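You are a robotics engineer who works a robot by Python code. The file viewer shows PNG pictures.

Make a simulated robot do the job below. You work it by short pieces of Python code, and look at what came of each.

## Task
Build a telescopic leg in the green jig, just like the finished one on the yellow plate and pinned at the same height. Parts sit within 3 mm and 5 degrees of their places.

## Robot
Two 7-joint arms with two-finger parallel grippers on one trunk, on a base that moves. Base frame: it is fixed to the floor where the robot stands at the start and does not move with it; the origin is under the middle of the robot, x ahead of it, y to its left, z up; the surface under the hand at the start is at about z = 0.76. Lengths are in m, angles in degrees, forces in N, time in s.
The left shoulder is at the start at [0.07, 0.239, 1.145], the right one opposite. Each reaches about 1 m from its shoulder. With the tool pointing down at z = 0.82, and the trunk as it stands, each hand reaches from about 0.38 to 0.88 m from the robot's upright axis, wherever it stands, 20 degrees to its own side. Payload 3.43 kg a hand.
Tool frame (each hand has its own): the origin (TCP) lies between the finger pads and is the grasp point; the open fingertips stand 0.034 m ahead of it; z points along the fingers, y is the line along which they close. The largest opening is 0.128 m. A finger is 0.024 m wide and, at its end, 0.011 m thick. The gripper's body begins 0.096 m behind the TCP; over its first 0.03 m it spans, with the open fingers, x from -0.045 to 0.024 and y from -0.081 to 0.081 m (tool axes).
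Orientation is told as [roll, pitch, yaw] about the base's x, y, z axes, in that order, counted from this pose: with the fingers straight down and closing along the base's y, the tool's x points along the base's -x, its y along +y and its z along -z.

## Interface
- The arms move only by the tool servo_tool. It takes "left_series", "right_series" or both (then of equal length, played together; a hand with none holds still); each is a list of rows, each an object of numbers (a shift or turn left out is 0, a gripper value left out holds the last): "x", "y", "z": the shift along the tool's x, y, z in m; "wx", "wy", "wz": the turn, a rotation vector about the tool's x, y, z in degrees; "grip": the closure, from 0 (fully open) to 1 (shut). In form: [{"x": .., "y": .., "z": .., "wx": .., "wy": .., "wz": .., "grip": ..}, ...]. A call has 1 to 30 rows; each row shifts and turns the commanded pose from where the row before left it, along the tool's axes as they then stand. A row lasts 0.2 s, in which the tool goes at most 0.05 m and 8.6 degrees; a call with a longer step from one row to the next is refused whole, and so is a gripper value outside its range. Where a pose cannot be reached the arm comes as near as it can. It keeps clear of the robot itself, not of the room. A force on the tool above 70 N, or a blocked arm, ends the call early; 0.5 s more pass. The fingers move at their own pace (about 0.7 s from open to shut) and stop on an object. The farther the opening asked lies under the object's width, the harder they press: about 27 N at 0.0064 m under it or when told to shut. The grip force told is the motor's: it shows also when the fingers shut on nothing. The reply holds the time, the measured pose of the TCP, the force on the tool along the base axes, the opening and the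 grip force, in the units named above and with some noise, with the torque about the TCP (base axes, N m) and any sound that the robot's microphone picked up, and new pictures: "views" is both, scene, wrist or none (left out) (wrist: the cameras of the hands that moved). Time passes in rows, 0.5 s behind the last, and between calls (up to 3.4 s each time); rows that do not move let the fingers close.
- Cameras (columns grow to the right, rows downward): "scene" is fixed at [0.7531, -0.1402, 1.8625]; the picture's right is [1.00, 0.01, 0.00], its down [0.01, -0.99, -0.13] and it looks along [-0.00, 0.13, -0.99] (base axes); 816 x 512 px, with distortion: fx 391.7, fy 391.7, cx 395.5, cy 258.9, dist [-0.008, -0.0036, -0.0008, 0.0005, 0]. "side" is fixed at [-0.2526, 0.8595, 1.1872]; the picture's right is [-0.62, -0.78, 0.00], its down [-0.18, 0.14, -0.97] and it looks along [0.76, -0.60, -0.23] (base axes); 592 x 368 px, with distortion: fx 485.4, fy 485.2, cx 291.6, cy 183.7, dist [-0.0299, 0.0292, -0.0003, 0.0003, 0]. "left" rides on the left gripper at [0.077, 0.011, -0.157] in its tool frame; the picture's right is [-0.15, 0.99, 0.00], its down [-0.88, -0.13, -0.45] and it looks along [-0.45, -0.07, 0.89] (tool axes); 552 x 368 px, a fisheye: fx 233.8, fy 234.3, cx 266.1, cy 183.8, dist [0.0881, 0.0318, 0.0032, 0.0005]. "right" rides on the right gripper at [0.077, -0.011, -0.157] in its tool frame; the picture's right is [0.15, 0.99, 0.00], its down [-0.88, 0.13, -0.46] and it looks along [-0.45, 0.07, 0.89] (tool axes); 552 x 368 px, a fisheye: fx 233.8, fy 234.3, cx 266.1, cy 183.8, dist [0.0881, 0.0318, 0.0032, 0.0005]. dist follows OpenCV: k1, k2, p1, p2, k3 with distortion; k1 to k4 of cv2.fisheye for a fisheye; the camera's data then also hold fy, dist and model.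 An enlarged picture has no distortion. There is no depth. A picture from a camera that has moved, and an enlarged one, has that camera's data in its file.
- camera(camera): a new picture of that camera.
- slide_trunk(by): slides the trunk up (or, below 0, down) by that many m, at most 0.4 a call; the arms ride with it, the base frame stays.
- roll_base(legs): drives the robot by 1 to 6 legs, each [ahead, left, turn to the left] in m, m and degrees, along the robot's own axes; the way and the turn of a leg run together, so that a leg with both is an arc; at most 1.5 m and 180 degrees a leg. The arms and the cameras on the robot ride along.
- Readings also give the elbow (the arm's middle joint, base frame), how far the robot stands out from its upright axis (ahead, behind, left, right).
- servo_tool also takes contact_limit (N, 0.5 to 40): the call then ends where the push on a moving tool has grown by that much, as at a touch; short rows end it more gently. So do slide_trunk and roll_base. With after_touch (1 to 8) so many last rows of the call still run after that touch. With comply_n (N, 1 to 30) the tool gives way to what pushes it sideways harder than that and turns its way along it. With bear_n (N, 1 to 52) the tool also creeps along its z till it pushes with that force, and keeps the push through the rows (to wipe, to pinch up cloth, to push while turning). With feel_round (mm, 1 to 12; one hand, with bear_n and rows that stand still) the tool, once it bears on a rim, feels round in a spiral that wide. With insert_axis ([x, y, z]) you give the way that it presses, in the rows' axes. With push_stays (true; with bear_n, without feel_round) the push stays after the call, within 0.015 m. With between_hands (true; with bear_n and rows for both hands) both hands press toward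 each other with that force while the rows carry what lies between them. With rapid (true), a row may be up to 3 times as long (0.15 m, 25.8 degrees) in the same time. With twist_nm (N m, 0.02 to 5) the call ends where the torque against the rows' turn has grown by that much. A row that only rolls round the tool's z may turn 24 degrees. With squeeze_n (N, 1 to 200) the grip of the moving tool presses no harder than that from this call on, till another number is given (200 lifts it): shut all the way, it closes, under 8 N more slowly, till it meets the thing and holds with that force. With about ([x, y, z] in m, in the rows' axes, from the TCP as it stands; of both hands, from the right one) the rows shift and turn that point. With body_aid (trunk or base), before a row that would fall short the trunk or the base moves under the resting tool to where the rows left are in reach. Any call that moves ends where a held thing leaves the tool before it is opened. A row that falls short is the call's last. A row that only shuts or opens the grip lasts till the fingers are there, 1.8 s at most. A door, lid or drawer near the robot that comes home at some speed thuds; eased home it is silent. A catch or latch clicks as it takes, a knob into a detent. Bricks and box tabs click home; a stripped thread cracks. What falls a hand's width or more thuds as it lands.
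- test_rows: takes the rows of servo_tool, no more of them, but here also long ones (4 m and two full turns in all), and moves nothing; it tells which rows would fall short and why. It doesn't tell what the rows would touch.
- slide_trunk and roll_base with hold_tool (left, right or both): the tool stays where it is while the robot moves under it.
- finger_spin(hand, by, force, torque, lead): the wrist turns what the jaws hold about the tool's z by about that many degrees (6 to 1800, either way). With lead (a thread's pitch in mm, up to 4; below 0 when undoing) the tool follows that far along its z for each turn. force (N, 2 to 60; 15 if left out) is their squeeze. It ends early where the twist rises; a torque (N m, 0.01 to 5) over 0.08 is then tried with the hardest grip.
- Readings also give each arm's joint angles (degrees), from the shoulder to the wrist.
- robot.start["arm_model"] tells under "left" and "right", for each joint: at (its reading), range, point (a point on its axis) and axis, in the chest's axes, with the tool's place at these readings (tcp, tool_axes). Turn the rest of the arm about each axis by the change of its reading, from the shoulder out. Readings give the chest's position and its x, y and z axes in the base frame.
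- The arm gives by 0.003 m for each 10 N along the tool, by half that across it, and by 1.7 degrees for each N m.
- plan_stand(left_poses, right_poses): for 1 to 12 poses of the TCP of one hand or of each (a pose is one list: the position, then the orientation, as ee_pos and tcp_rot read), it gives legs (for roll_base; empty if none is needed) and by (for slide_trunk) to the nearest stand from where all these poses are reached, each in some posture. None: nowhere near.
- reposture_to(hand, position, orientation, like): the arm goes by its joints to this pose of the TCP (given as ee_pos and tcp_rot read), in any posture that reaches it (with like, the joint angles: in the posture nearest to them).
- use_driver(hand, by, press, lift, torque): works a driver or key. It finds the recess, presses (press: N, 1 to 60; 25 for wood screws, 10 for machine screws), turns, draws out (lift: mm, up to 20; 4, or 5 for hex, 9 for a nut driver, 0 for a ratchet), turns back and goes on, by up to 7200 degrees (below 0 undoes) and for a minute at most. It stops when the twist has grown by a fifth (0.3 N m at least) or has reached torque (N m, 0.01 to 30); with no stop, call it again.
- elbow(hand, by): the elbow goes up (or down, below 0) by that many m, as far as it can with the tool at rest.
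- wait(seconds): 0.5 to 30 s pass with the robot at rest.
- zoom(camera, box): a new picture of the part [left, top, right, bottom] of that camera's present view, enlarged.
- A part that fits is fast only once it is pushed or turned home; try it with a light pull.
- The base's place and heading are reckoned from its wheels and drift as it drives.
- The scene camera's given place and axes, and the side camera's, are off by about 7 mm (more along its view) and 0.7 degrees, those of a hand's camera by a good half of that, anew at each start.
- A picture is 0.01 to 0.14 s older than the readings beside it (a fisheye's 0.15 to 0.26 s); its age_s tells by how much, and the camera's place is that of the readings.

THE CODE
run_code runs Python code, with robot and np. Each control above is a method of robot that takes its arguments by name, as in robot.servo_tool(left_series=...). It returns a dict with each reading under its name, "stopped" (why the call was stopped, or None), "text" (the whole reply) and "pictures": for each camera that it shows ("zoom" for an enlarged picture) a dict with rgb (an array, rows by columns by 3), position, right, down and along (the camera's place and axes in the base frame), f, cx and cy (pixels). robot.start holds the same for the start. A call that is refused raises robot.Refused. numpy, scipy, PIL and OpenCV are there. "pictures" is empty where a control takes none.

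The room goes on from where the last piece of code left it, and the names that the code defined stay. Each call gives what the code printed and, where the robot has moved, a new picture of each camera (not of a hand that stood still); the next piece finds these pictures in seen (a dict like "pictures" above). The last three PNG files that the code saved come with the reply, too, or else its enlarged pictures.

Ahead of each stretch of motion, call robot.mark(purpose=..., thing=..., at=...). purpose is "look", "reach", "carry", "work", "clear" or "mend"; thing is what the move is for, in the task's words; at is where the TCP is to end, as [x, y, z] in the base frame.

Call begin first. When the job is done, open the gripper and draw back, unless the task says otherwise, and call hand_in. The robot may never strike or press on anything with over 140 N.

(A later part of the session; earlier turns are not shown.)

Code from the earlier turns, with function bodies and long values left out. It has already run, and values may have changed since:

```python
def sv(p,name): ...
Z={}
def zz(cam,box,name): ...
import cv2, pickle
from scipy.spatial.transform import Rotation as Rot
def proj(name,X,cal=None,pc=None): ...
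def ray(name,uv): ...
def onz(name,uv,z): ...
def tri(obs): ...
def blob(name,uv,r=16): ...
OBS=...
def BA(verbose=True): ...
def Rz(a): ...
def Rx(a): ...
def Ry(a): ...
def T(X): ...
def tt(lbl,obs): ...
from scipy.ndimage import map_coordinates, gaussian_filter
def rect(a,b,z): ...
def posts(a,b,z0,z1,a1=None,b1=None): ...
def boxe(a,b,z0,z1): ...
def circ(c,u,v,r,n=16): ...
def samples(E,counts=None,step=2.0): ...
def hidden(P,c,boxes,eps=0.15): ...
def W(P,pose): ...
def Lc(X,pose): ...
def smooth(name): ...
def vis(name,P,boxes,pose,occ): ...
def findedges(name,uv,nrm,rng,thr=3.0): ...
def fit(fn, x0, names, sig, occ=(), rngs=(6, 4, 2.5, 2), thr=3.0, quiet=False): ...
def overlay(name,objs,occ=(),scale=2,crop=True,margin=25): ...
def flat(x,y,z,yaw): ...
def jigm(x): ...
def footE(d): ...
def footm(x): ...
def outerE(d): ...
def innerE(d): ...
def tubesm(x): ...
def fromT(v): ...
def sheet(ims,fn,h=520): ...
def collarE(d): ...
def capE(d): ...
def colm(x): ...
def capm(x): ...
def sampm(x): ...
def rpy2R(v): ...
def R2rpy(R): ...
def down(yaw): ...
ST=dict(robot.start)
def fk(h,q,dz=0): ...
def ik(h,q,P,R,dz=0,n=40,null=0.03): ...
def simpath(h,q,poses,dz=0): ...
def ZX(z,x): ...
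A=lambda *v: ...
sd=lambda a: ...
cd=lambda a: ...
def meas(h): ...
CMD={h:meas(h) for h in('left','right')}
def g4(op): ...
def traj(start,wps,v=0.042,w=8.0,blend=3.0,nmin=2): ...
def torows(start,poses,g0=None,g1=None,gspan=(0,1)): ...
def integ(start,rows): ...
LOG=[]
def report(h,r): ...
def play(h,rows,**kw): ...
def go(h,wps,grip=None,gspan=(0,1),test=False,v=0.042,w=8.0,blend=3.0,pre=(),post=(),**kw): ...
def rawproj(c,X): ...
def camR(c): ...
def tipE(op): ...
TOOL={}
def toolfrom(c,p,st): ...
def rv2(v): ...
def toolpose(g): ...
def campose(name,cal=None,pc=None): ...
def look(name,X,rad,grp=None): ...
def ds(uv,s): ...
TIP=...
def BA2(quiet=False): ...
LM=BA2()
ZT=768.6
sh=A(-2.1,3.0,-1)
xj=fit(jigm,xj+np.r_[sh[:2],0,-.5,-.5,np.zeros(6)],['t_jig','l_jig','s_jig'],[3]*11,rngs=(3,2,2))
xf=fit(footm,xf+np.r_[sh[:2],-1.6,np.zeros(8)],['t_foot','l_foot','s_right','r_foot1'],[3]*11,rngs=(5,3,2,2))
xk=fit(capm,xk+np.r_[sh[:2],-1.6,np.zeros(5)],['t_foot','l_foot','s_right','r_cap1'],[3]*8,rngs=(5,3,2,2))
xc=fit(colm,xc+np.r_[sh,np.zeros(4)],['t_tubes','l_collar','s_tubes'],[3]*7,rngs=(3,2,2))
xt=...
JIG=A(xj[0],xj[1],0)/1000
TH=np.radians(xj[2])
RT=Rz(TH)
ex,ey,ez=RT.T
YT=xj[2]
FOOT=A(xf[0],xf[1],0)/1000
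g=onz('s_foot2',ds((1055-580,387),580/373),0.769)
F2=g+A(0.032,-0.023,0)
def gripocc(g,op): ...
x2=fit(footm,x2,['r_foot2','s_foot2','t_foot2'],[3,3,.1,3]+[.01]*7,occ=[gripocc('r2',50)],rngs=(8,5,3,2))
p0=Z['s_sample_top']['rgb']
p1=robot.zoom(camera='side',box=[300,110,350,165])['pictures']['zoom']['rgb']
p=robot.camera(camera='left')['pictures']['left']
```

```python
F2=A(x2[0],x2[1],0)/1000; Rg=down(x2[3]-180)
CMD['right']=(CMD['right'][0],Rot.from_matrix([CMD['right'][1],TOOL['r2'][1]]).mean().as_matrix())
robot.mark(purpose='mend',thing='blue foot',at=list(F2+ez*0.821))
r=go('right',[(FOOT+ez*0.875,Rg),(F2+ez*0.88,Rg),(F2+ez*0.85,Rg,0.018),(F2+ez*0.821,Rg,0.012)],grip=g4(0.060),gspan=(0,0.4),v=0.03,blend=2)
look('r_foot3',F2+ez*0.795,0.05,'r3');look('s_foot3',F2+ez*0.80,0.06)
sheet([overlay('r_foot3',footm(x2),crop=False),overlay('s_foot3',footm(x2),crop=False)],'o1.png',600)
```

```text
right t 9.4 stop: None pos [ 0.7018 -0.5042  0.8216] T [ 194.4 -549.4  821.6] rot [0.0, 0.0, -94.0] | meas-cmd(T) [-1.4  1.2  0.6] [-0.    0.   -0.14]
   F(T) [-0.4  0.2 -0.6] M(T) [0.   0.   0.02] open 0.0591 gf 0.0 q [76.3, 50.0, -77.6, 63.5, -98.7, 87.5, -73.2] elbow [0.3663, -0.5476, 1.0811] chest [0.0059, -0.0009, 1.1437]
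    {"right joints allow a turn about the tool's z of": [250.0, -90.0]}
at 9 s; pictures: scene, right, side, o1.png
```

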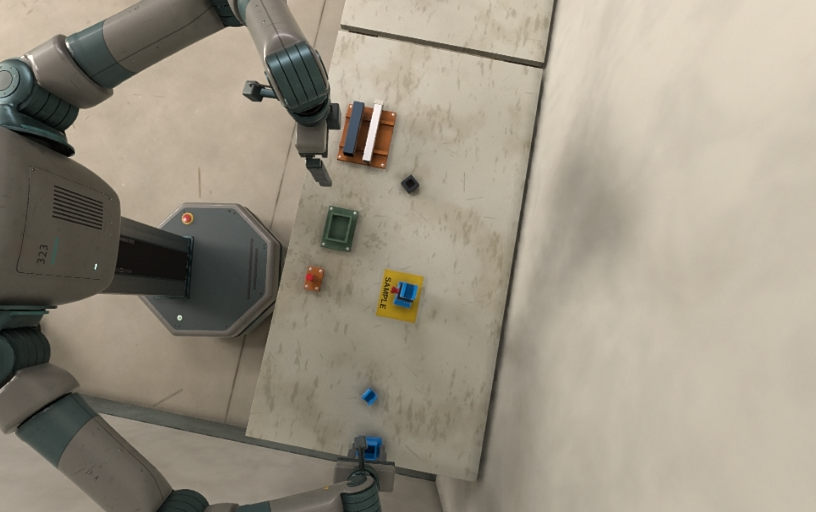

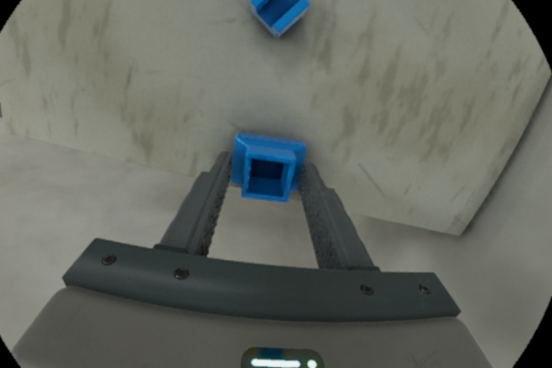

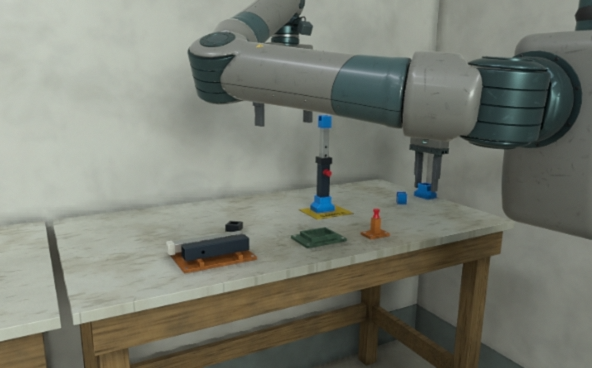

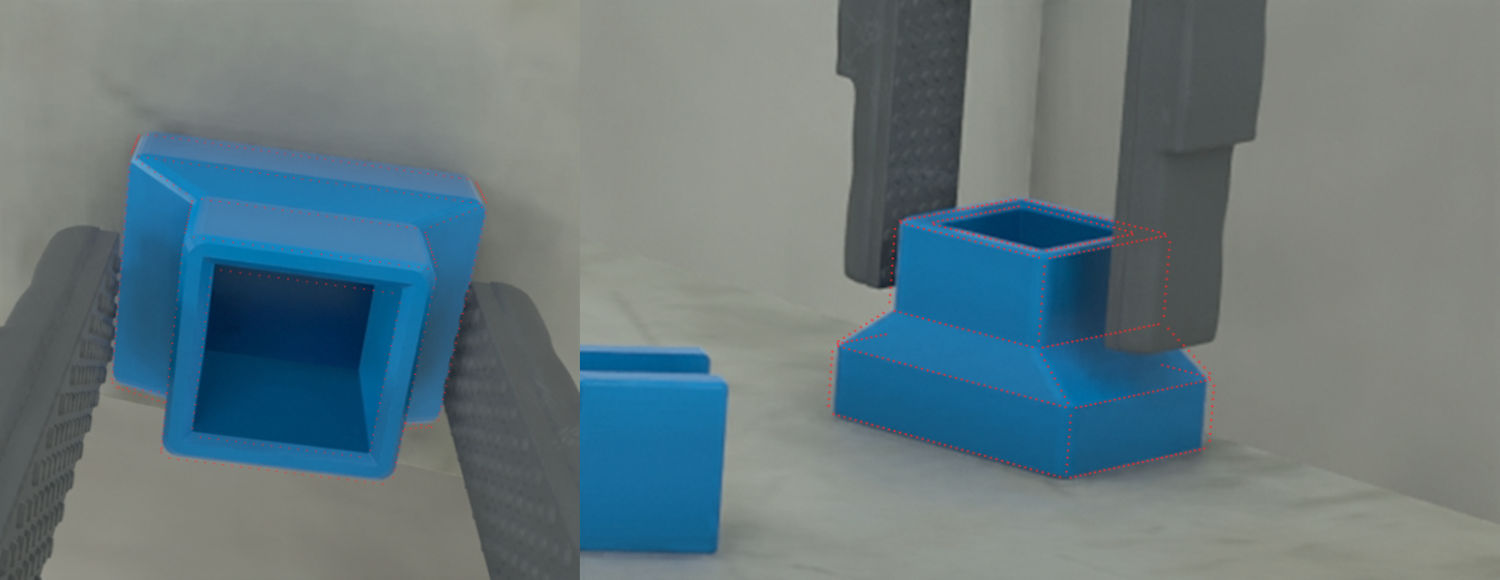

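```python
robot.mark(purpose='reach',thing='blue foot',at=list(F2+ez*0.821))
r=play('right',[{'grip':1.0}])
CMD['left']=toolpose('l0')
AO=25
po=tubesm(xt)[0][2]; ax=po[1][:,2]
RGo=ZX(-ax*sd(AO)-ez*cd(AO),ax); PGo=W(A(0,0,95),po)-RGo[:,2]*0.010
wp=[(PGo-RGo[:,2]*0.12,RGo),(PGo-RGo[:,2]*0.06,RGo)]
go('left',wp,grip=g4(0.044),test=True)
robot.mark(purpose='reach',thing='outer tube',at=list(PGo))
r=go('left',wp,grip=g4(0.044))
RACK=np.mean([LM[k] for k in['RA','RB','RC','RD']],0)
look('l_rack1',RACK+ez*0.015,0.105,'l1')
sheet([overlay('l_rack1',tubesm(xt),crop=False)],'o1.png',1104)
```

```text
right t 9.9 stop: None pos [ 0.7019 -0.5043  0.8217] T [ 194.5 -549.5  821.7] rot [-0.1, 0.1, -94.0] | meas-cmd(T) [-1.2  1.1  0.7] [ 0.09  0.11 -0.14]
   F(T) [ 0.3 -0.4  0.1] M(T) [-0.    0.01  0.02] open 0.039 gf 26.6 q [76.3, 49.9, -77.6, 63.4, -98.6, 87.5, -73.3] elbow [0.3663, -0.5476, 1.0811] chest [0.006, -0.001, 1.1437]
    {'left_mean force': [-0.16, -0.01, -0.03], 'right_mean force': [-0.39, -0.06, -0.12], "right joints allow a turn about the tool's z of": [250.0, -90.0]}
18 rows: every row is in reach
left t 14.8 stop: None pos [0.6505 0.3992 0.8643] T [-17.5 330.3 864.3] rot [-0.1, -24.8, -100.0] | meas-cmd(T) [-2.2  0.7 -1. ] [0.2  0.09 0.22]
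   F(T) [ 0.3 -1.  -0.2] M(T) [-0.06 -0.03  0.  ] open 0.0437 gf 0.1 q [72.1, 54.5, -69.4, 74.6, 103.0, -89.1, -81.6] elbow [0.3336, 0.5698, 1.0749] chest [0.0066, 0.0005, 1.1446]
    {"left joints allow a turn about the tool's z of": [90.0, -260.0]}
at 15 s; pictures: scene, right, left, side, o1.png
```

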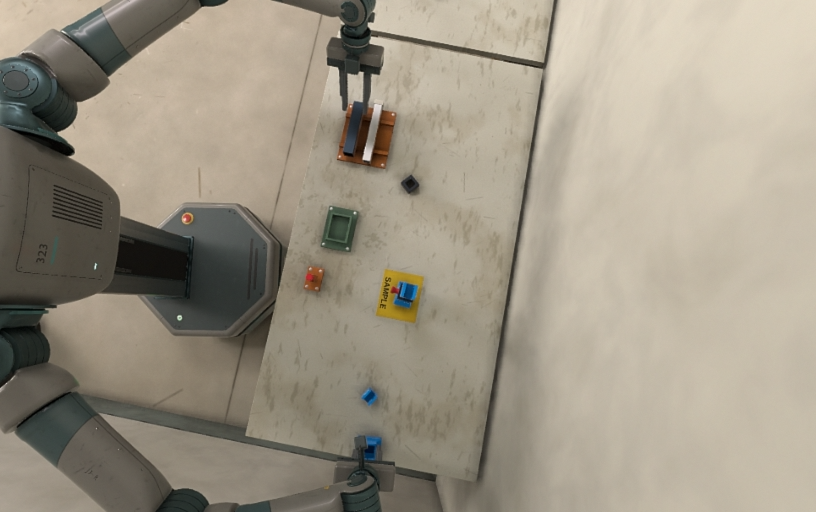

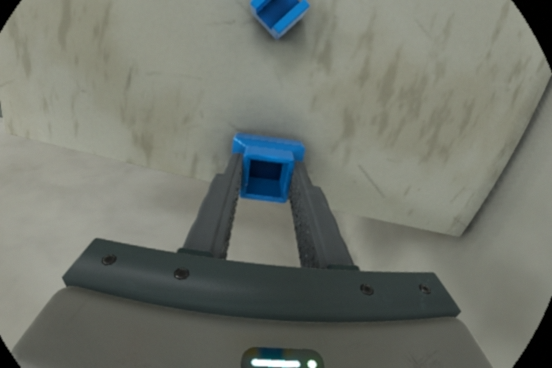

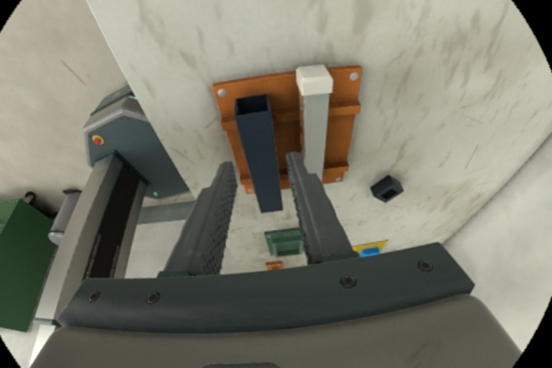

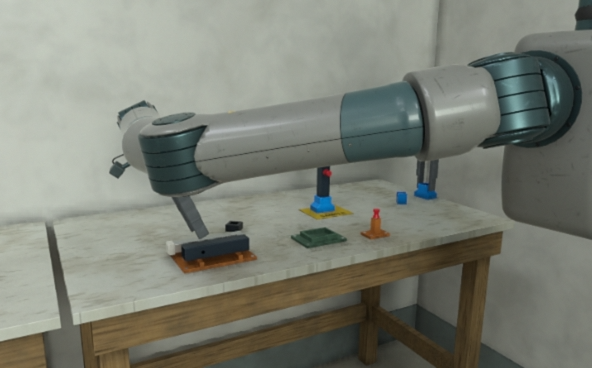

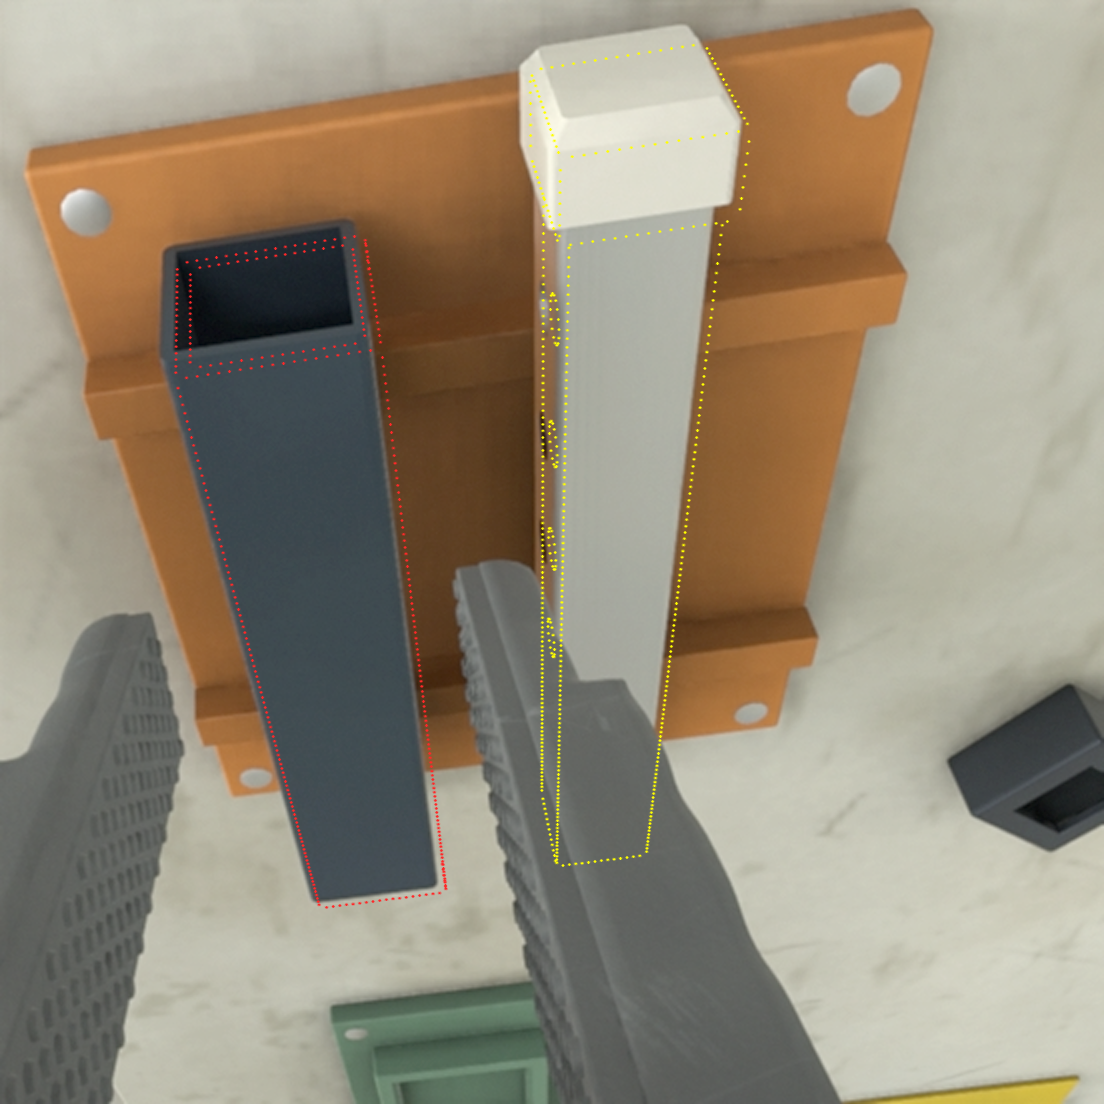

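```python
for k,uv in dict(RA=(86,212),RC=(874,89),RB=(256,777),RD=(751,713)).items(): OBS[k]['l_rack1']=blob('l_rack1',ds(uv,2),20)
OBS['JA']['l_rack1']=blob('l_rack1',ds((357,1033),2),10)
TIP+=[('l_rack1','l1',43.7,1,-1,ds((151,614),2)),('l_rack1','l1',43.7,1,1,ds((456,569),2))]
LM=BA2(True)
Rj=down(YT)
wp=[(F2+ez*0.90,Rg,0.03),(A(.62,-.25,.94),down(-55)),(JIG+ez*0.925,Rj),(JIG+ez*0.851,Rj,0.025)]
go('right',wp,test=True)
robot.mark(purpose='carry',thing='blue foot',at=list(JIG+ez*0.829))
r=go('right',wp)
look('r_jig4',JIG+ez*0.80,0.07,'r4');look('s_jig4',JIG+ez*0.81,0.06);look('l_jig1',JIG+ez*0.80,0.06,'l1')
def held(h_pose,tp): return (tp[1].T@(h_pose[0]-tp[0]),tp[1].T@h_pose[1])
def comp(tp,rel): return (tp[0]+tp[1]@rel[0],tp[1]@rel[1])
relF=held(flat(*x2[:4]),toolpose('r3'))
ob=[footE(xf[4:])+(comp(toolpose('r4'),relF),)]+jigm(xj)
sheet([overlay('r_jig4',ob,crop=False)],'o1.png',1104);sheet([overlay('s_jig4',ob,crop=False),overlay('l_jig1',ob,crop=False)],'o2.png',600)
```

```text
tip [27.1605  1.018  11.6721] rms 0.6232728627380003
s [  0.64  -3.61 -10.7    0.04   0.59  -0.47]
t [ 2.6   3.84 15.27 -0.42  0.56 -0.37]
l [ 2.19 -2.84  1.67 -0.02  0.59  0.28]
r [-0.57 -1.65 -2.77  0.2  -0.01  0.12]
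l0 [-0.27  0.65  0.33  0.03 -0.04  0.02] [0.617  0.1774 1.0944] [ 0.08 -0.02 -0.  ] 
r0 [-0.59  0.67 -0.09  0.02  0.02 -0.01] [ 0.4649 -0.2366  1.0081] [ 0.15  0.07 -0.04] 
r1 [ 0.43 -0.28  0.13 -0.01 -0.01 -0.02] [ 0.6555 -0.4481  0.8868] [ -0.15  -0.19 -90.44] [-2.5 -0.5  1.8]
l1 [ 0.37 -0.93 -0.4   0.02 -0.    0.03] [0.6518 0.3978 0.8645] [  -0.04  -24.86 -100.07] [-0.7 -0.3 -0.8]
23 rows: every row is in reach
right t 20.6 stop: None pos [0.6103 0.0717 0.852 ] T [  1.5   0.9 852. ] rot [0.0, 0.2, -10.5] | meas-cmd(T) [1.5 0.9 1. ] [ 0.    0.2  -0.21]
   F(T) [-0.2 -0.5 -0.7] M(T) [ 0.03  0.05 -0.04] open 0.039 gf 26.9 q [81.1, 5.7, -85.2, 82.6, -99.4, 92.6, -93.3] elbow [0.4971, -0.2504, 1.0808] chest [0.0055, 0.0022, 1.143]
    {"right joints allow a turn about the tool's z of": [270.0, -70.0]}
at 21 s; pictures: scene, right, side, o1.png, o2.png
```

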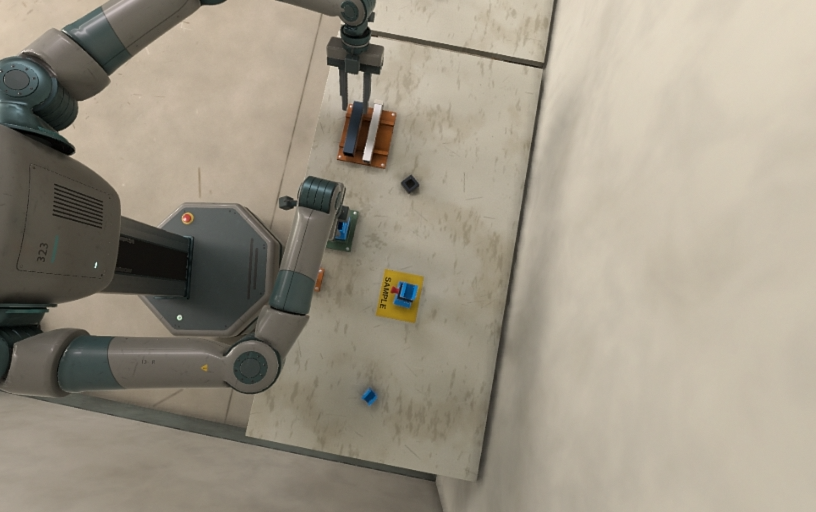

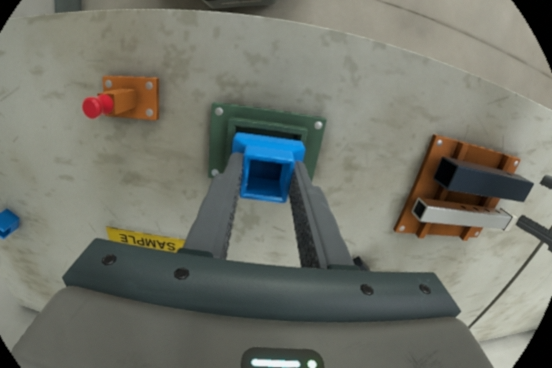

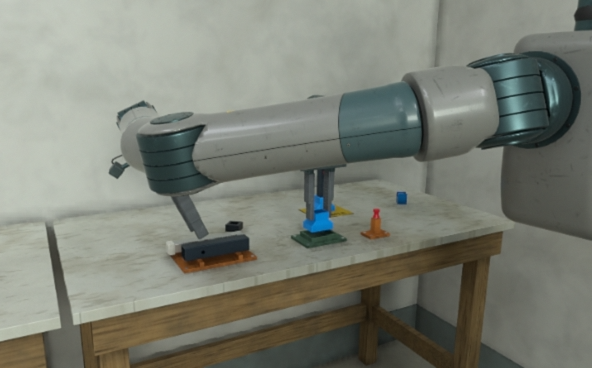

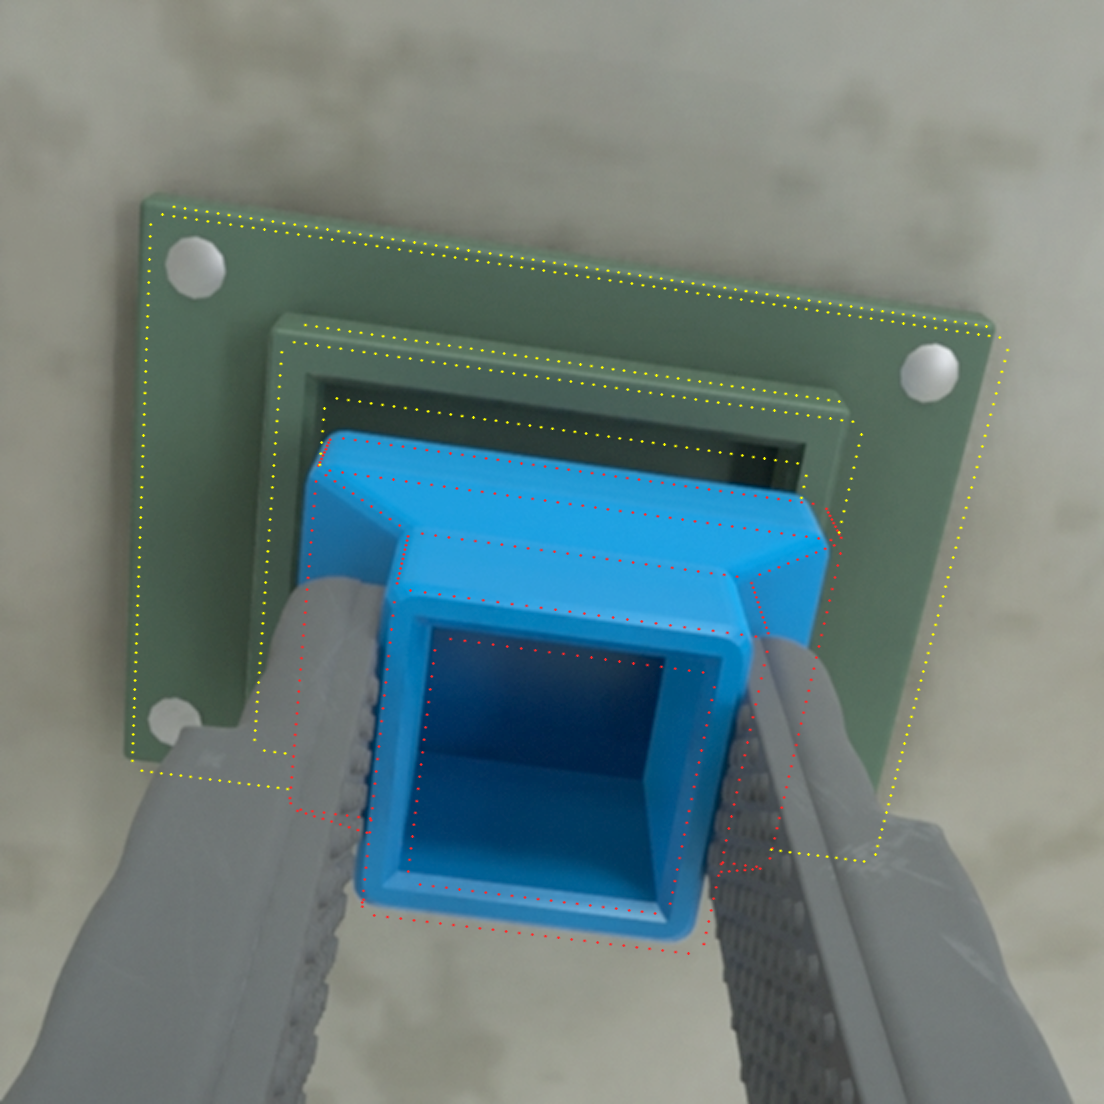

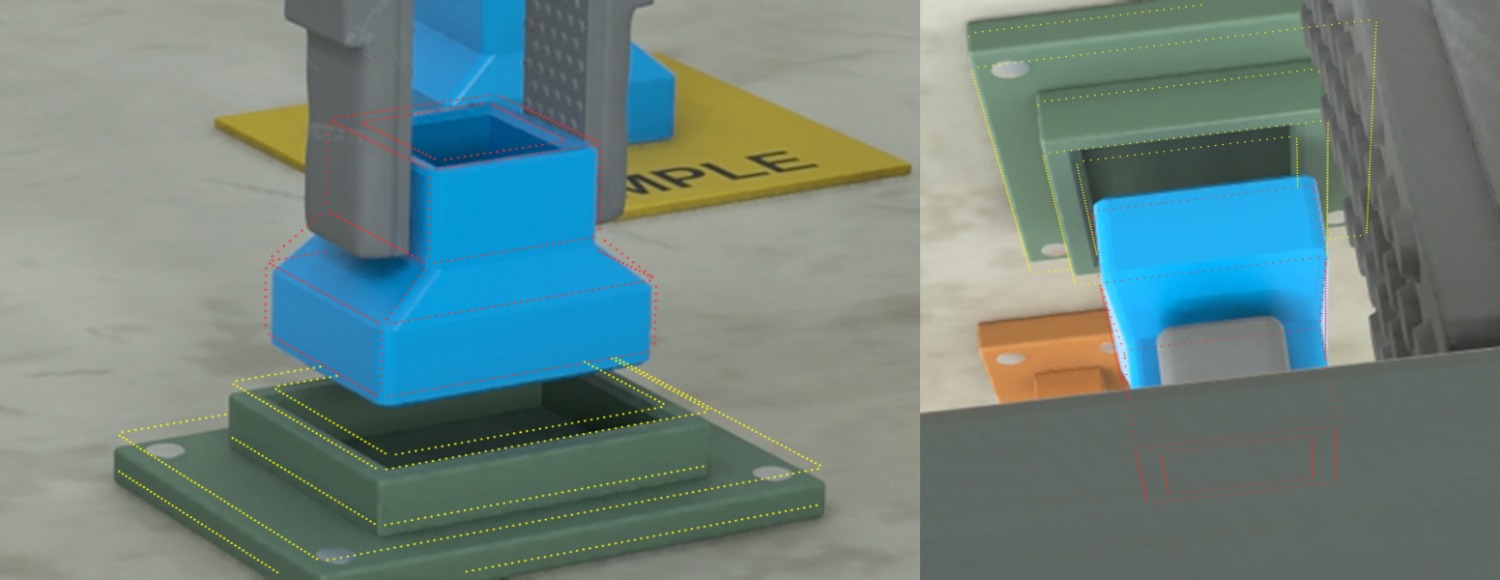

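```python
def addscrews(name,keys=None,tol=14):
    out={}
    im=np.asarray(Z[name]['rgb']).astype(float)[...,2]; H,Wd=im.shape
    for k in keys or [k for k in LM if k[0] in 'RJP' and len(k)==2]:
        X=LM[k]; uv=proj(name,X); ring=proj(name,X+0.0041*np.c_[np.cos(np.arange(24)*np.pi/12),np.sin(np.arange(24)*np.pi/12),np.zeros(24)])
        area=cv2.contourArea(ring.astype(np.float32)); r=int(np.abs(ring-uv).max()+tol); u,v=int(uv[0]),int(uv[1])
        if u<5 or v<5 or u>Wd-6 or v>H-6: continue
        u0,v0=max(u-r,0),max(v-r,0); P=gaussian_filter(im[v0:v+r+1,u0:u+r+1],0.6); bg=np.percentile(P,35); hi=np.percentile(P,100*(1-0.5*area/P.size))
        n,lab,st,cen=cv2.connectedComponentsWithStats((P>bg+0.4*(hi-bg)).astype(np.uint8),connectivity=4)
        for i in range(1,n):
            c=cen[i]+[u0,v0]; ext=ring.max(0)-ring.min(0)
            if 0.85<st[i,4]/area<1.5 and np.linalg.norm(c-uv)<tol and np.all(abs(st[i,2:4]-ext)<0.15*ext+3): OBS[k][name]=c; out[k]=((c-uv).round(1).tolist(),round(st[i,4]/area,2))
    print(name,out)
PINB=np.mean([LM[k] for k in['PA','PB','PC','PD']],0)
look('r_pin4',[PINB,PINB+ez*0.05],0.035,'r4');look('r_rack4',RACK,0.11,'r4')
for n in['r_jig4','r_pin4','r_rack4']: addscrews(n)
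LM=BA2(True)
def refit(ks='jtckf'):
    global xj,xt,xc,xk,JIG,ZT,LMref,RACK,PINB,TH,RT,ex,ey,ez,YT
    keys=[k for k in LM if k in LMref]; a=np.array([LMref[k] for k in keys])*1000;b=np.array([LM[k] for k in keys])*1000
    M=np.linalg.lstsq(np.c_[a[:,:2],np.ones(len(a))],b-a,rcond=None)[0]; d=lambda p:np.r_[p[:2],1]@M
    s=d(xj); ZT+=s[2]; xj=fit(jigm,xj+np.r_[s[:2],0,s[2],s[2],np.zeros(6)],['t_jig','l_jig','s_jig'],[3]*11,rngs=(2,2))
    xt=xt+np.r_[d(xt),np.zeros(6),d(xt[9:]),np.zeros(9)]; xc=xc+np.r_[d(xc),np.zeros(4)]; xk=xk+np.r_[d(xk),np.zeros(5)]
    JIG=A(xj[0],xj[1],0)/1000; LMref=dict(LM)
    RACK=np.mean([LM[k] for k in['RA','RB','RC','RD']],0);PINB=np.mean([LM[k] for k in['PA','PB','PC','PD']],0)
LMref={k:A(*v)/1000 for k,v in dict(RA=(630.6,430.3,776.8),RD=(725.4,256.3,776.9),JA=(584,127.4,776.9),JD=(632.7,14.6,776.9),PB=(524.1,-90.5,776.9),S2=(844,-58.4,770.1),FS=(655.7,-444.3,814.3)).items()}
refit()
def pose6(x): return (fromT(x[:3]),RT@rv2(np.radians(x[3:6])))
def to6(p): return np.r_[T(p[0]),np.degrees(Rot.from_matrix(RT.T@p[1]).as_rotvec())]
def fm(x): return [footE(xf[4:])+(pose6(x),)]
x6=fit(fm,[0.5,0,797.5,0,0,0],['r_jig4','s_jig4'],[3,3,3,.5,.5,1],occ=[gripocc('r4',41)],rngs=(8,5,3,2))
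print('tool',T(toolpose('r4')[0]))
sheet([overlay(n,fm(x6)+jigm(xj),occ=[gripocc('r4',41)]) for n in['r_jig4','s_jig4']],'o1.png',700)
```

```text
r_jig4 {'JA': ([-8.1, -1.0], np.float64(0.99)), 'JB': ([-8.4, -0.8], np.float64(1.0))}
r_pin4 {'PA': ([-10.9, -1.3], np.float64(1.0)), 'PB': ([-11.0, -0.8], np.float64(1.01)), 'PC': ([-10.0, -1.0], np.float64(1.01))}
r_rack4 {'RA': ([-6.0, -1.0], np.float64(1.0)), 'RB': ([-5.6, -1.8], np.float64(0.91)), 'RC': ([-4.6, -1.3], np.float64(1.03)), 'RD': ([-4.5, -1.1], np.float64(1.11))}
tip [27.626   0.9913 11.6666] rms 0.615473540031963
s [ 1.09 -3.25 -9.95  0.03  0.59 -0.47]
t [ 2.46  4.42 16.08 -0.42  0.56 -0.37]
l [ 2.2  -3.05  2.18 -0.01  0.59  0.28]
r [-0.67 -1.91 -2.17  0.19  0.02  0.15]
l0 [-0.34  0.18  0.26  0.03 -0.04  0.02] [0.6169 0.1769 1.0943] [ 0.08 -0.02  0.  ] 
r0 [-0.56  0.31 -0.25 -0.01  0.03  0.  ] [ 0.465  -0.2369  1.008 ] [ 0.12  0.07 -0.03] 
r1 [ 0.32 -0.5   0.19 -0.01 -0.01 -0.02] [ 0.6553 -0.4484  0.8869] [ -0.16  -0.19 -90.44] [-2.6 -0.7  1.9]
l1 [ 0.31 -1.29 -0.42  0.01  0.    0.03] [0.6518 0.3974 0.8645] [  -0.04  -24.87 -100.07] [-0.7 -0.6 -0.8]
r4 [ 0.22  1.67  0.21  0.04 -0.01 -0.02] [0.6099 0.0731 0.8515] [  0.04   0.13 -10.45] [1.2 2.  0.5]
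fit [608.17  71.41 -10.24 784.98 773.46  23.19  32.74  29.74  38.88  41.45  58.82] sd [0.03 0.03 0.05 0.05 0.05 0.06 0.08 0.05 0.05 0.04 0.04] n 1724 med 0.45
fit [  2.     1.   796.81   0.43   0.41   0.05] sd [0.05 0.09 0.04 0.11 0.08 0.09] n 381 med 0.4
tool [  1.3913   1.9312 851.5102]
at 21 s; pictures: o1.png
```

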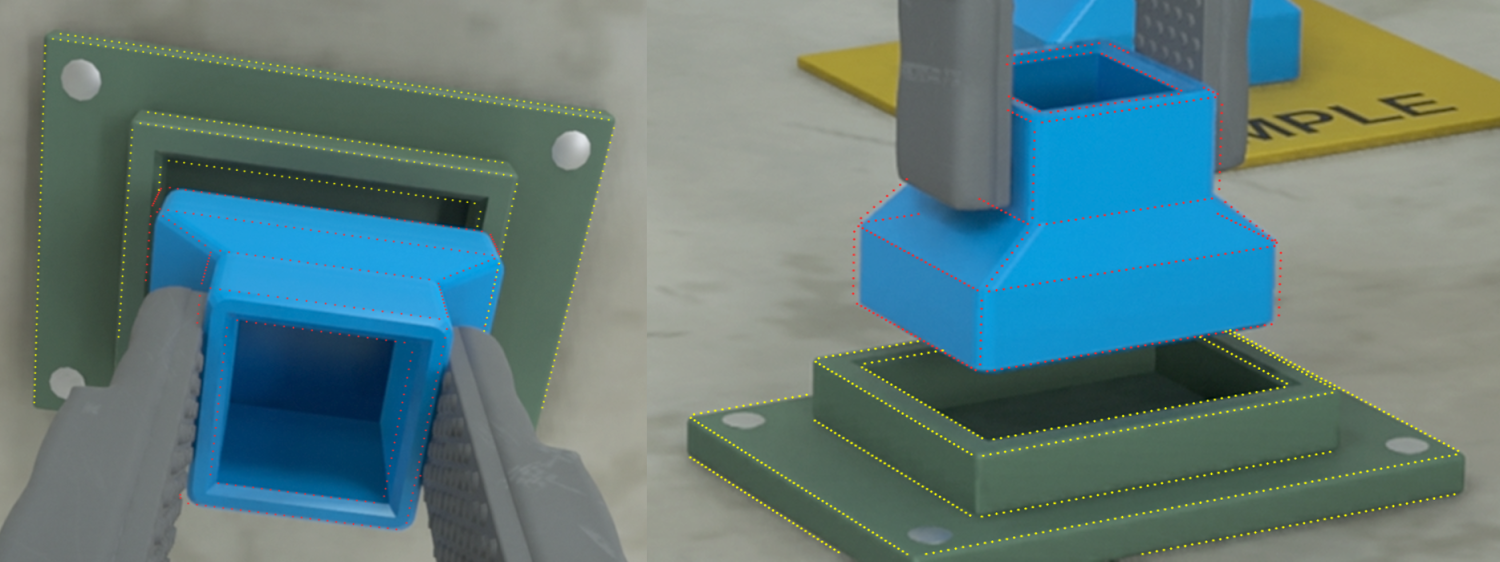

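```python
def rel(h,d,rot=(0,0,0),piv=None,base=None):
    # pose shifted by d (mm, table axes) and turned by rot (deg, table axes) about piv
    p,R=CMD[h] if base is None else base; Q=rv2(RT@np.radians(rot)); piv=p if piv is None else piv
    return (piv+Q@(p-piv)+RT@np.array(d,float)/1000,Q@R)
piv=pose6(x6)[0]; ro=(-0.15,-0.25,0)
robot.mark(purpose='carry',thing='blue foot',at=list(JIG+ez*0.828))
r=go('right',[rel('right',(-1.9,-1.1,-7),ro,piv),rel('right',(-1.9,-1.1,-21),ro,piv),rel('right',(-1.9,-1.1,-26),ro,piv)+(0.002,)],v=0.005,blend=0.5,contact_limit=6)
look('s_jig5',JIG+ez*0.80,0.06);look('r_jig5',JIG+ez*0.79,0.07,'r5');look('r_pin5',[PINB,PINB+ez*0.05],0.035,'r5')
for n in['r_jig5','r_pin5']: addscrews(n)
x6=fit(fm,[0,0,773.5,0,0,0],['s_jig5'],[.5,.5,3,.5,.5,1],occ=[gripocc('r5',41),jigm(xj)[0][1:]],rngs=(8,5,3,2))
sheet([overlay(n,fm(x6)+jigm(xj),occ=[gripocc('r5',41)]) for n in['r_jig5','s_jig5']],'o1.png',700)
```

```text
right t 22.9 stop: stopped in row 8 (right hand): the force on the tool changed by as much as was asked; the commanded pose now lies on the row's line, as far along as the tool got pos [0.6089 0.0708 0.83  ] T [  0.8  -0.5 830. ] rot [0.0, -0.1, -10.4] | meas-cmd(T) [2.4 0.7 5. ] [ 0.15  0.15 -0.11]
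   F(T) [-1.   0.8  0.1] M(T) [-0.02  0.07  0.04] open 0.039 gf 26.8 q [79.5, 5.8, -86.4, 82.8, -101.0, 91.0, -93.1] elbow [0.4924, -0.2492, 1.0692] chest [0.0054, 0.0024, 1.1429]
    {"right joints allow a turn about the tool's z of": [270.0, -80.0], 'stopped in row 8 (right hand)': "the force on the tool changed by as much as was asked; the commanded pose now lies on the row's line, as far along as the tool got"}
r_jig5 {'JA': ([-0.6, 1.0], np.float64(0.98)), 'JB': ([-0.3, 1.1], np.float64(1.0))}
r_pin5 {'PA': ([-0.2, 1.3], np.float64(0.99)), 'PB': ([0.0, 1.6], np.float64(0.99)), 'PC': ([-0.1, 1.3], np.float64(1.01))}
fit [  0.13   0.43 775.01   0.16  -0.51  -0.47] sd [0.42 0.29 0.17 0.14 0.16 0.25] n 182 med 0.58
at 23 s; pictures: scene, right, side, o1.png
```

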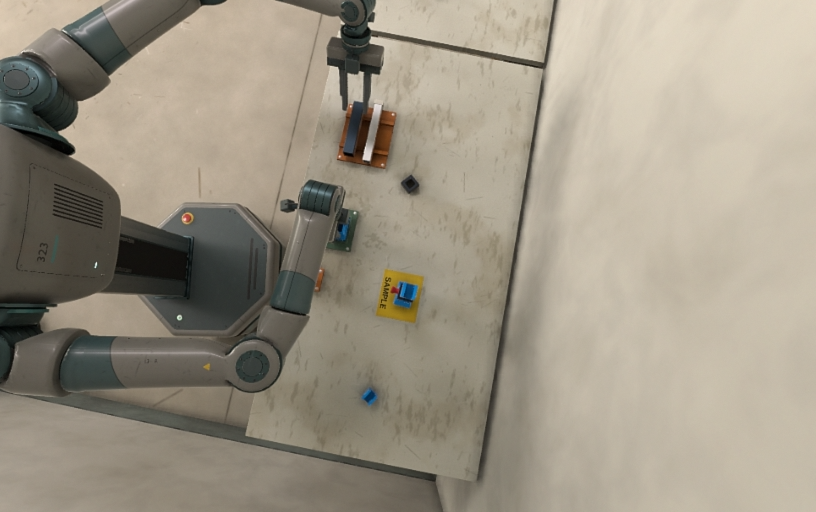

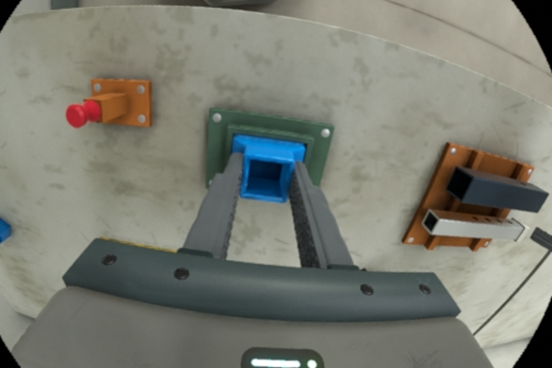

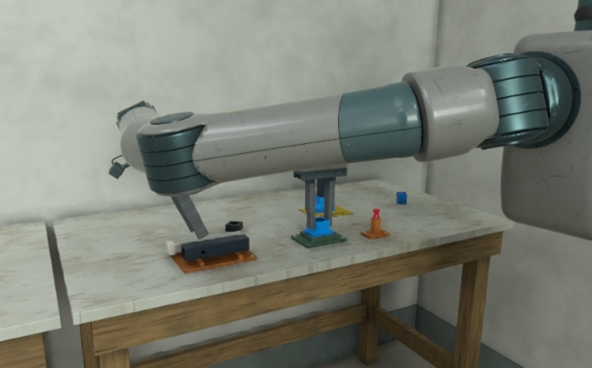

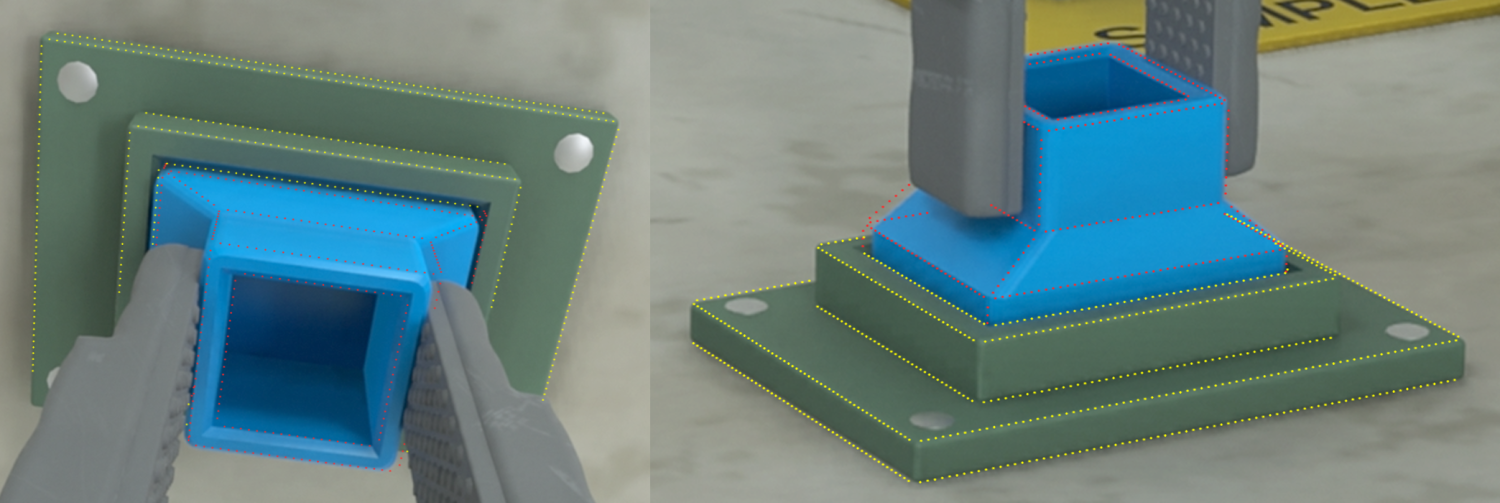

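```python
LM=BA2(True);refit()
qr=ST['right_joint angles']
KN=PINB*A(1,1,0)+ez*0.828
def pinposes(b,c,az,sx):
    d=ex*cd(az)+ey*sd(az); Rp=ZX(d*sd(b)-ez*cd(b),sx*(d*cd(b)+ez*sd(b)))
    d2=ey*cd(c)-ez*sd(c); Rf=ZX(ex*cd(b)+d2*sd(b),sx*(d2*cd(b)-ex*sd(b)))
    return Rp,Rf
for b,c,az,sx in[(45,0,90,1),(45,0,90,-1),(45,30,90,1),(30,0,90,1),(45,45,90,1),(45,0,45,1),(90,0,90,1),(90,20,90,1)]:
    Rp,Rf=pinposes(b,c,az,sx); print(b,c,az,sx)
    H=JIG+ez*0.896
    simpath('right',qr,[('park',KN+ez*0.1-Rp[:,2]*0.02,Rp),('pin',KN-Rp[:,2]*0.02,Rp),('pre',H-ex*0.085-Rf[:,2]*0.02,Rf),('in',H-ex*0.028-Rf[:,2]*0.02,Rf)])
look('s_pin5',KN,0.035)
sheet([np.asarray(Z['r_pin5']['rgb']),np.asarray(Z['s_pin5']['rgb'])[:,130:460]],'o1.png',800)
```

```text
tip [27.6369  0.9915 11.6675] rms 0.5976440587298145
s [ 1.07 -3.21 -9.86  0.04  0.59 -0.47]
t [ 2.44  4.46 16.11 -0.42  0.57 -0.37]
l [ 2.2  -3.06  2.19 -0.02  0.59  0.28]
r [-0.66 -1.92 -2.18  0.18  0.02  0.15]
l0 [-0.31  0.15  0.26  0.03 -0.04  0.02] [0.6169 0.1769 1.0943] [ 0.08 -0.02  0.  ] 
r0 [-0.51  0.3  -0.25 -0.01  0.03  0.01] [ 0.465  -0.2369  1.008 ] [ 0.12  0.07 -0.03] 
r1 [ 0.36 -0.52  0.2  -0.01 -0.01 -0.02] [ 0.6554 -0.4484  0.8869] [ -0.16  -0.19 -90.44] [-2.5 -0.8  1.9]
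l1 [ 0.36 -1.33 -0.42  0.01  0.    0.03] [0.6518 0.3974 0.8645] [  -0.04  -24.87 -100.07] [-0.7 -0.7 -0.8]
r4 [ 0.28  1.64  0.19  0.04 -0.01 -0.01] [0.6099 0.073  0.8515] [  0.04   0.13 -10.45] [1.3 1.9 0.5]
r5 [-0.22  0.09  0.01  0.    0.   -0.01] [0.6074 0.071  0.8289] [ -0.01  -0.1  -10.37] [-1.5  0.2 -1.1]
fit [608.22  71.38 -10.24 784.98 773.46  23.19  32.74  29.74  38.88  41.46  58.81] sd [0.03 0.03 0.05 0.05 0.05 0.06 0.08 0.05 0.05 0.04 0.04] n 1724 med 0.45
45 0 90 1
right park [ 69.  49. -68. 121. -89.  57. -13.] err 0.0 elbow [ 0.36 -0.54  1.05] wrist [ 0.51 -0.25  1.11]
right pin [ 60.  49. -72. 118. -96.  50. -19.] err 0.0 elbow [ 0.34 -0.54  1.  ] wrist [ 0.51 -0.25  1.01]
right pre [  -9.  -11.  -26.  130. -164.   40. -117.] err 0.0911 elbow [ 0.03 -0.14  0.73] wrist [ 0.31 -0.06  0.9 ]
right in [  -2.  -11.  -21.  124. -159.   41. -117.] err 0.0 elbow [ 0.09 -0.14  0.72] wrist [ 0.37 -0.07  0.9 ]
45 0 90 -1
right park [  80.   51.  -83.  121.  -86.   48. -172.] err 0.1147 elbow [ 0.36 -0.55  1.1 ] wrist [ 0.51 -0.25  1.11]
right pin [  73.   50.  -90.  118.  -93.   40. -172.] err 0.1358 elbow [ 0.36 -0.55  1.06] wrist [ 0.51 -0.25  1.01]
right pre [  74.   19. -123.  144. -164.   99. -170.] err 0.3608 elbow [ 0.46 -0.36  1.01] wrist [ 0.26 -0.09  0.94]
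right in [  91.   14. -137.  140. -164.   97. -150.] err 0.3488 elbow [ 0.49 -0.32  1.12] wrist [ 0.3  -0.1   0.95]
45 30 90 1
right park [ 69.  49. -68. 121. -89.  57. -13.] err 0.0 elbow [ 0.36 -0.54  1.05] wrist [ 0.51 -0.25  1.11]
right pin [ 60.  49. -72. 118. -96.  50. -19.] err 0.0 elbow [ 0.34 -0.54  1.  ] wrist [ 0.51 -0.25  1.01]
right pre [  77.   17. -109.  139. -164.   92.  -16.] err 0.1371 elbow [ 0.47 -0.33  1.03] wrist [ 0.31 -0.04  1.  ]
right in [  84.   19. -113.  132. -164.   81.  -10.] err 0.1271 elbow [ 0.48 -0.35  1.09] wrist [ 0.36 -0.05  0.99]
30 0 90 1
right park [ 79.  43. -74. 119. -91.  71.  -5.] err 0.0 elbow [ 0.4  -0.51  1.09] wrist [ 0.52 -0.2   1.15]
right pin [  70.   43.  -79.  117. -100.   64.   -8.] err 0.0 elbow [ 0.39 -0.51  1.04] wrist [ 0.52 -0.2   1.05]
right pre [ 102.  -23. -147.  128. -164.  115.   74.] err 0.1332 elbow [ 0.46 -0.05  1.19] wrist [0.28 0.02 0.91]
right in [ 105.  -23. -147.  124. -164.  111.   77.] err 0.0586 elbow [ 0.45 -0.05  1.22] wrist [0.31 0.03 0.92]
45 45 90 1
right park [ 69.  49. -68. 121. -89.  57. -13.] err 0.0 elbow [ 0.36 -0.54  1.05] wrist [ 0.51 -0.25  1.11]
right pin [ 60.  49. -72. 118. -96.  50. -19.] err 0.0 elbow [ 0.34 -0.54  1.  ] wrist [ 0.51 -0.25  1.01]
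right pre [  83.   12. -108.  135. -164.   95.  -22.] err 0.0201 elbow [ 0.49 -0.29  1.08] wrist [ 0.32 -0.01  1.02]
right in [  88.   16. -110.  129. -164.   83.  -22.] err 0.0141 elbow [ 0.49 -0.32  1.12] wrist [ 0.38 -0.02  1.02]
45 0 45 1
right park [  65.   41.  -67.  141. -136.   83.   56.] err 0.0 elbow [ 0.39 -0.5   1.01] wrist [ 0.39 -0.17  1.11]
right pin [  54.   42.  -73.  136. -151.   74.   54.] err 0.0 elbow [ 0.35 -0.5   0.95] wrist [ 0.39 -0.17  1.01]
right pre [ 107.  -23. -147.  133. -164.  115.   84.] err 0.2551 elbow [ 0.45 -0.05  1.23] wrist [0.28 0.   0.94]
right in [ 109.  -23. -147.  128. -164.  107.   87.] err 0.1307 elbow [ 0.44 -0.05  1.25] wrist [0.31 0.02 0.94]
90 0 90 1
right park [ 31.  49. -45. 113. -45.  34. -76.] err 0.0 elbow [ 0.24 -0.55  0.9 ] wrist [ 0.5  -0.32  0.93]
right pin [ 22.  43. -42. 102. -44.  41. -90.] err 0.0 elbow [ 0.22 -0.51  0.85] wrist [ 0.5  -0.32  0.83]
right pre [  26.   26.  -43.  113.  -85.   34. -141.] err 0.0 elbow [ 0.26 -0.41  0.8 ] wrist [ 0.48 -0.17  0.9 ]
right in [  29.   23.  -39.  103.  -77.   40. -148.] err 0.0 elbow [ 0.29 -0.39  0.81] wrist [ 0.53 -0.18  0.9 ]
90 20 90 1
right park [ 31.  49. -45. 113. -45.  34. -76.] err 0.0 elbow [ 0.24 -0.55  0.9 ] wrist [ 0.5  -0.32  0.93]
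right pin [ 22.  43. -42. 102. -44.  41. -90.] err 0.0 elbow [ 0.22 -0.51  0.85] wrist [ 0.5  -0.32  0.83]
right pre [  46.   33.  -60.  119. -108.   39. -103.] err 0.0 elbow [ 0.35 -0.45  0.9 ] wrist [ 0.48 -0.15  0.98]
right in [  50.   33.  -60.  110.  -96.   38. -115.] err 0.0 elbow [ 0.37 -0.44  0.91] wrist [ 0.54 -0.16  0.98]
at 23 s; pictures: o1.png
```

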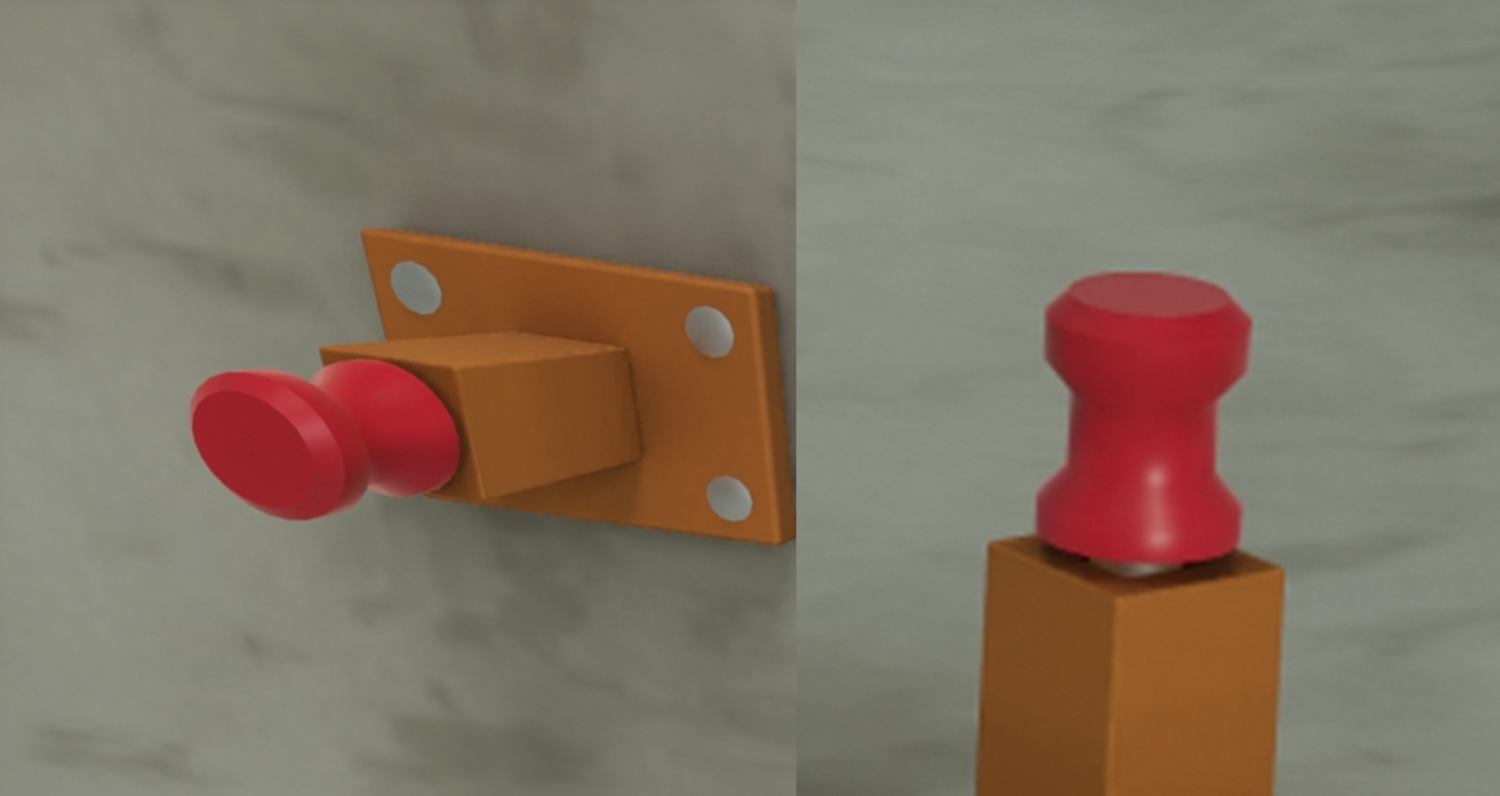

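```python
Rpp,Rpf=pinposes(83,25,72,1)
H=JIG+ez*0.896
PARK=KN+ez*0.045-Rpp[:,2]*0.06
simpath('right',qr,[('up',JIG+ez*.9,Rj),('park',PARK,Rpp),('pin',KN-Rpp[:,2]*0.018,Rpp),('up',KN+ez*.06-Rpp[:,2]*0.018,Rpp),('pre',H-ex*0.085-Rpf[:,2]*0.018,Rpf),('in',H-ex*0.028-Rpf[:,2]*0.018,Rpf)])
CMD['right']=toolpose('r5'); p,R=CMD['right']
def slerp(Ra,Rb,s): return rv2(Rot.from_matrix(Rb@Ra.T).as_rotvec()*s)@Ra
wp=[(p+ez*0.075,R,0.03),(PARK+ez*0.04,slerp(R,Rpp,0.88)),(PARK,Rpp)]
go('right',wp,pre=[{'grip':g4(0.056)}],grip=g4(0.036),gspan=(0.5,1),test=True)
Z['t_full']=robot.camera(camera='scene')['pictures']['scene']
print(onz('t_full',(245,429),0),onz('t_full',(435,474),0),onz('t_full',(100,398),0))
```

```text
right up [ 86.   6. -86.  83. -94.  93. -93.] err 0.0 elbow [ 0.5  -0.25  1.12] wrist [0.61 0.07 1.14]
right park [ 30.  61. -58. 125. -75.   5. -50.] err 0.0 elbow [ 0.2  -0.6   0.95] wrist [ 0.4  -0.33  0.91]
right pin [ 28.  52. -59. 118. -77.   6. -54.] err 0.0 elbow [ 0.22 -0.56  0.9 ] wrist [ 0.42 -0.29  0.86]
right up [ 57.  59. -89. 125. -66.  -9. -53.] err 0.0 elbow [ 0.28 -0.59  1.01] wrist [ 0.42 -0.29  0.92]
right pre [ 107.   21. -139.  125.  -41.  -30. -137.] err 0.0 elbow [ 0.47 -0.37  1.24] wrist [ 0.45 -0.13  1.  ]
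right in [ 103.   26. -133.  115.  -49.  -18. -132.] err 0.0 elbow [ 0.46 -0.4   1.21] wrist [ 0.51 -0.14  1.  ]
23 rows: every row is in reach
[ 0.1067 -0.6967  0.    ] [ 0.9612 -0.8795  0.    ] [-0.5536 -0.5697  0.    ]
at 23 s; pictures: scene, side
```

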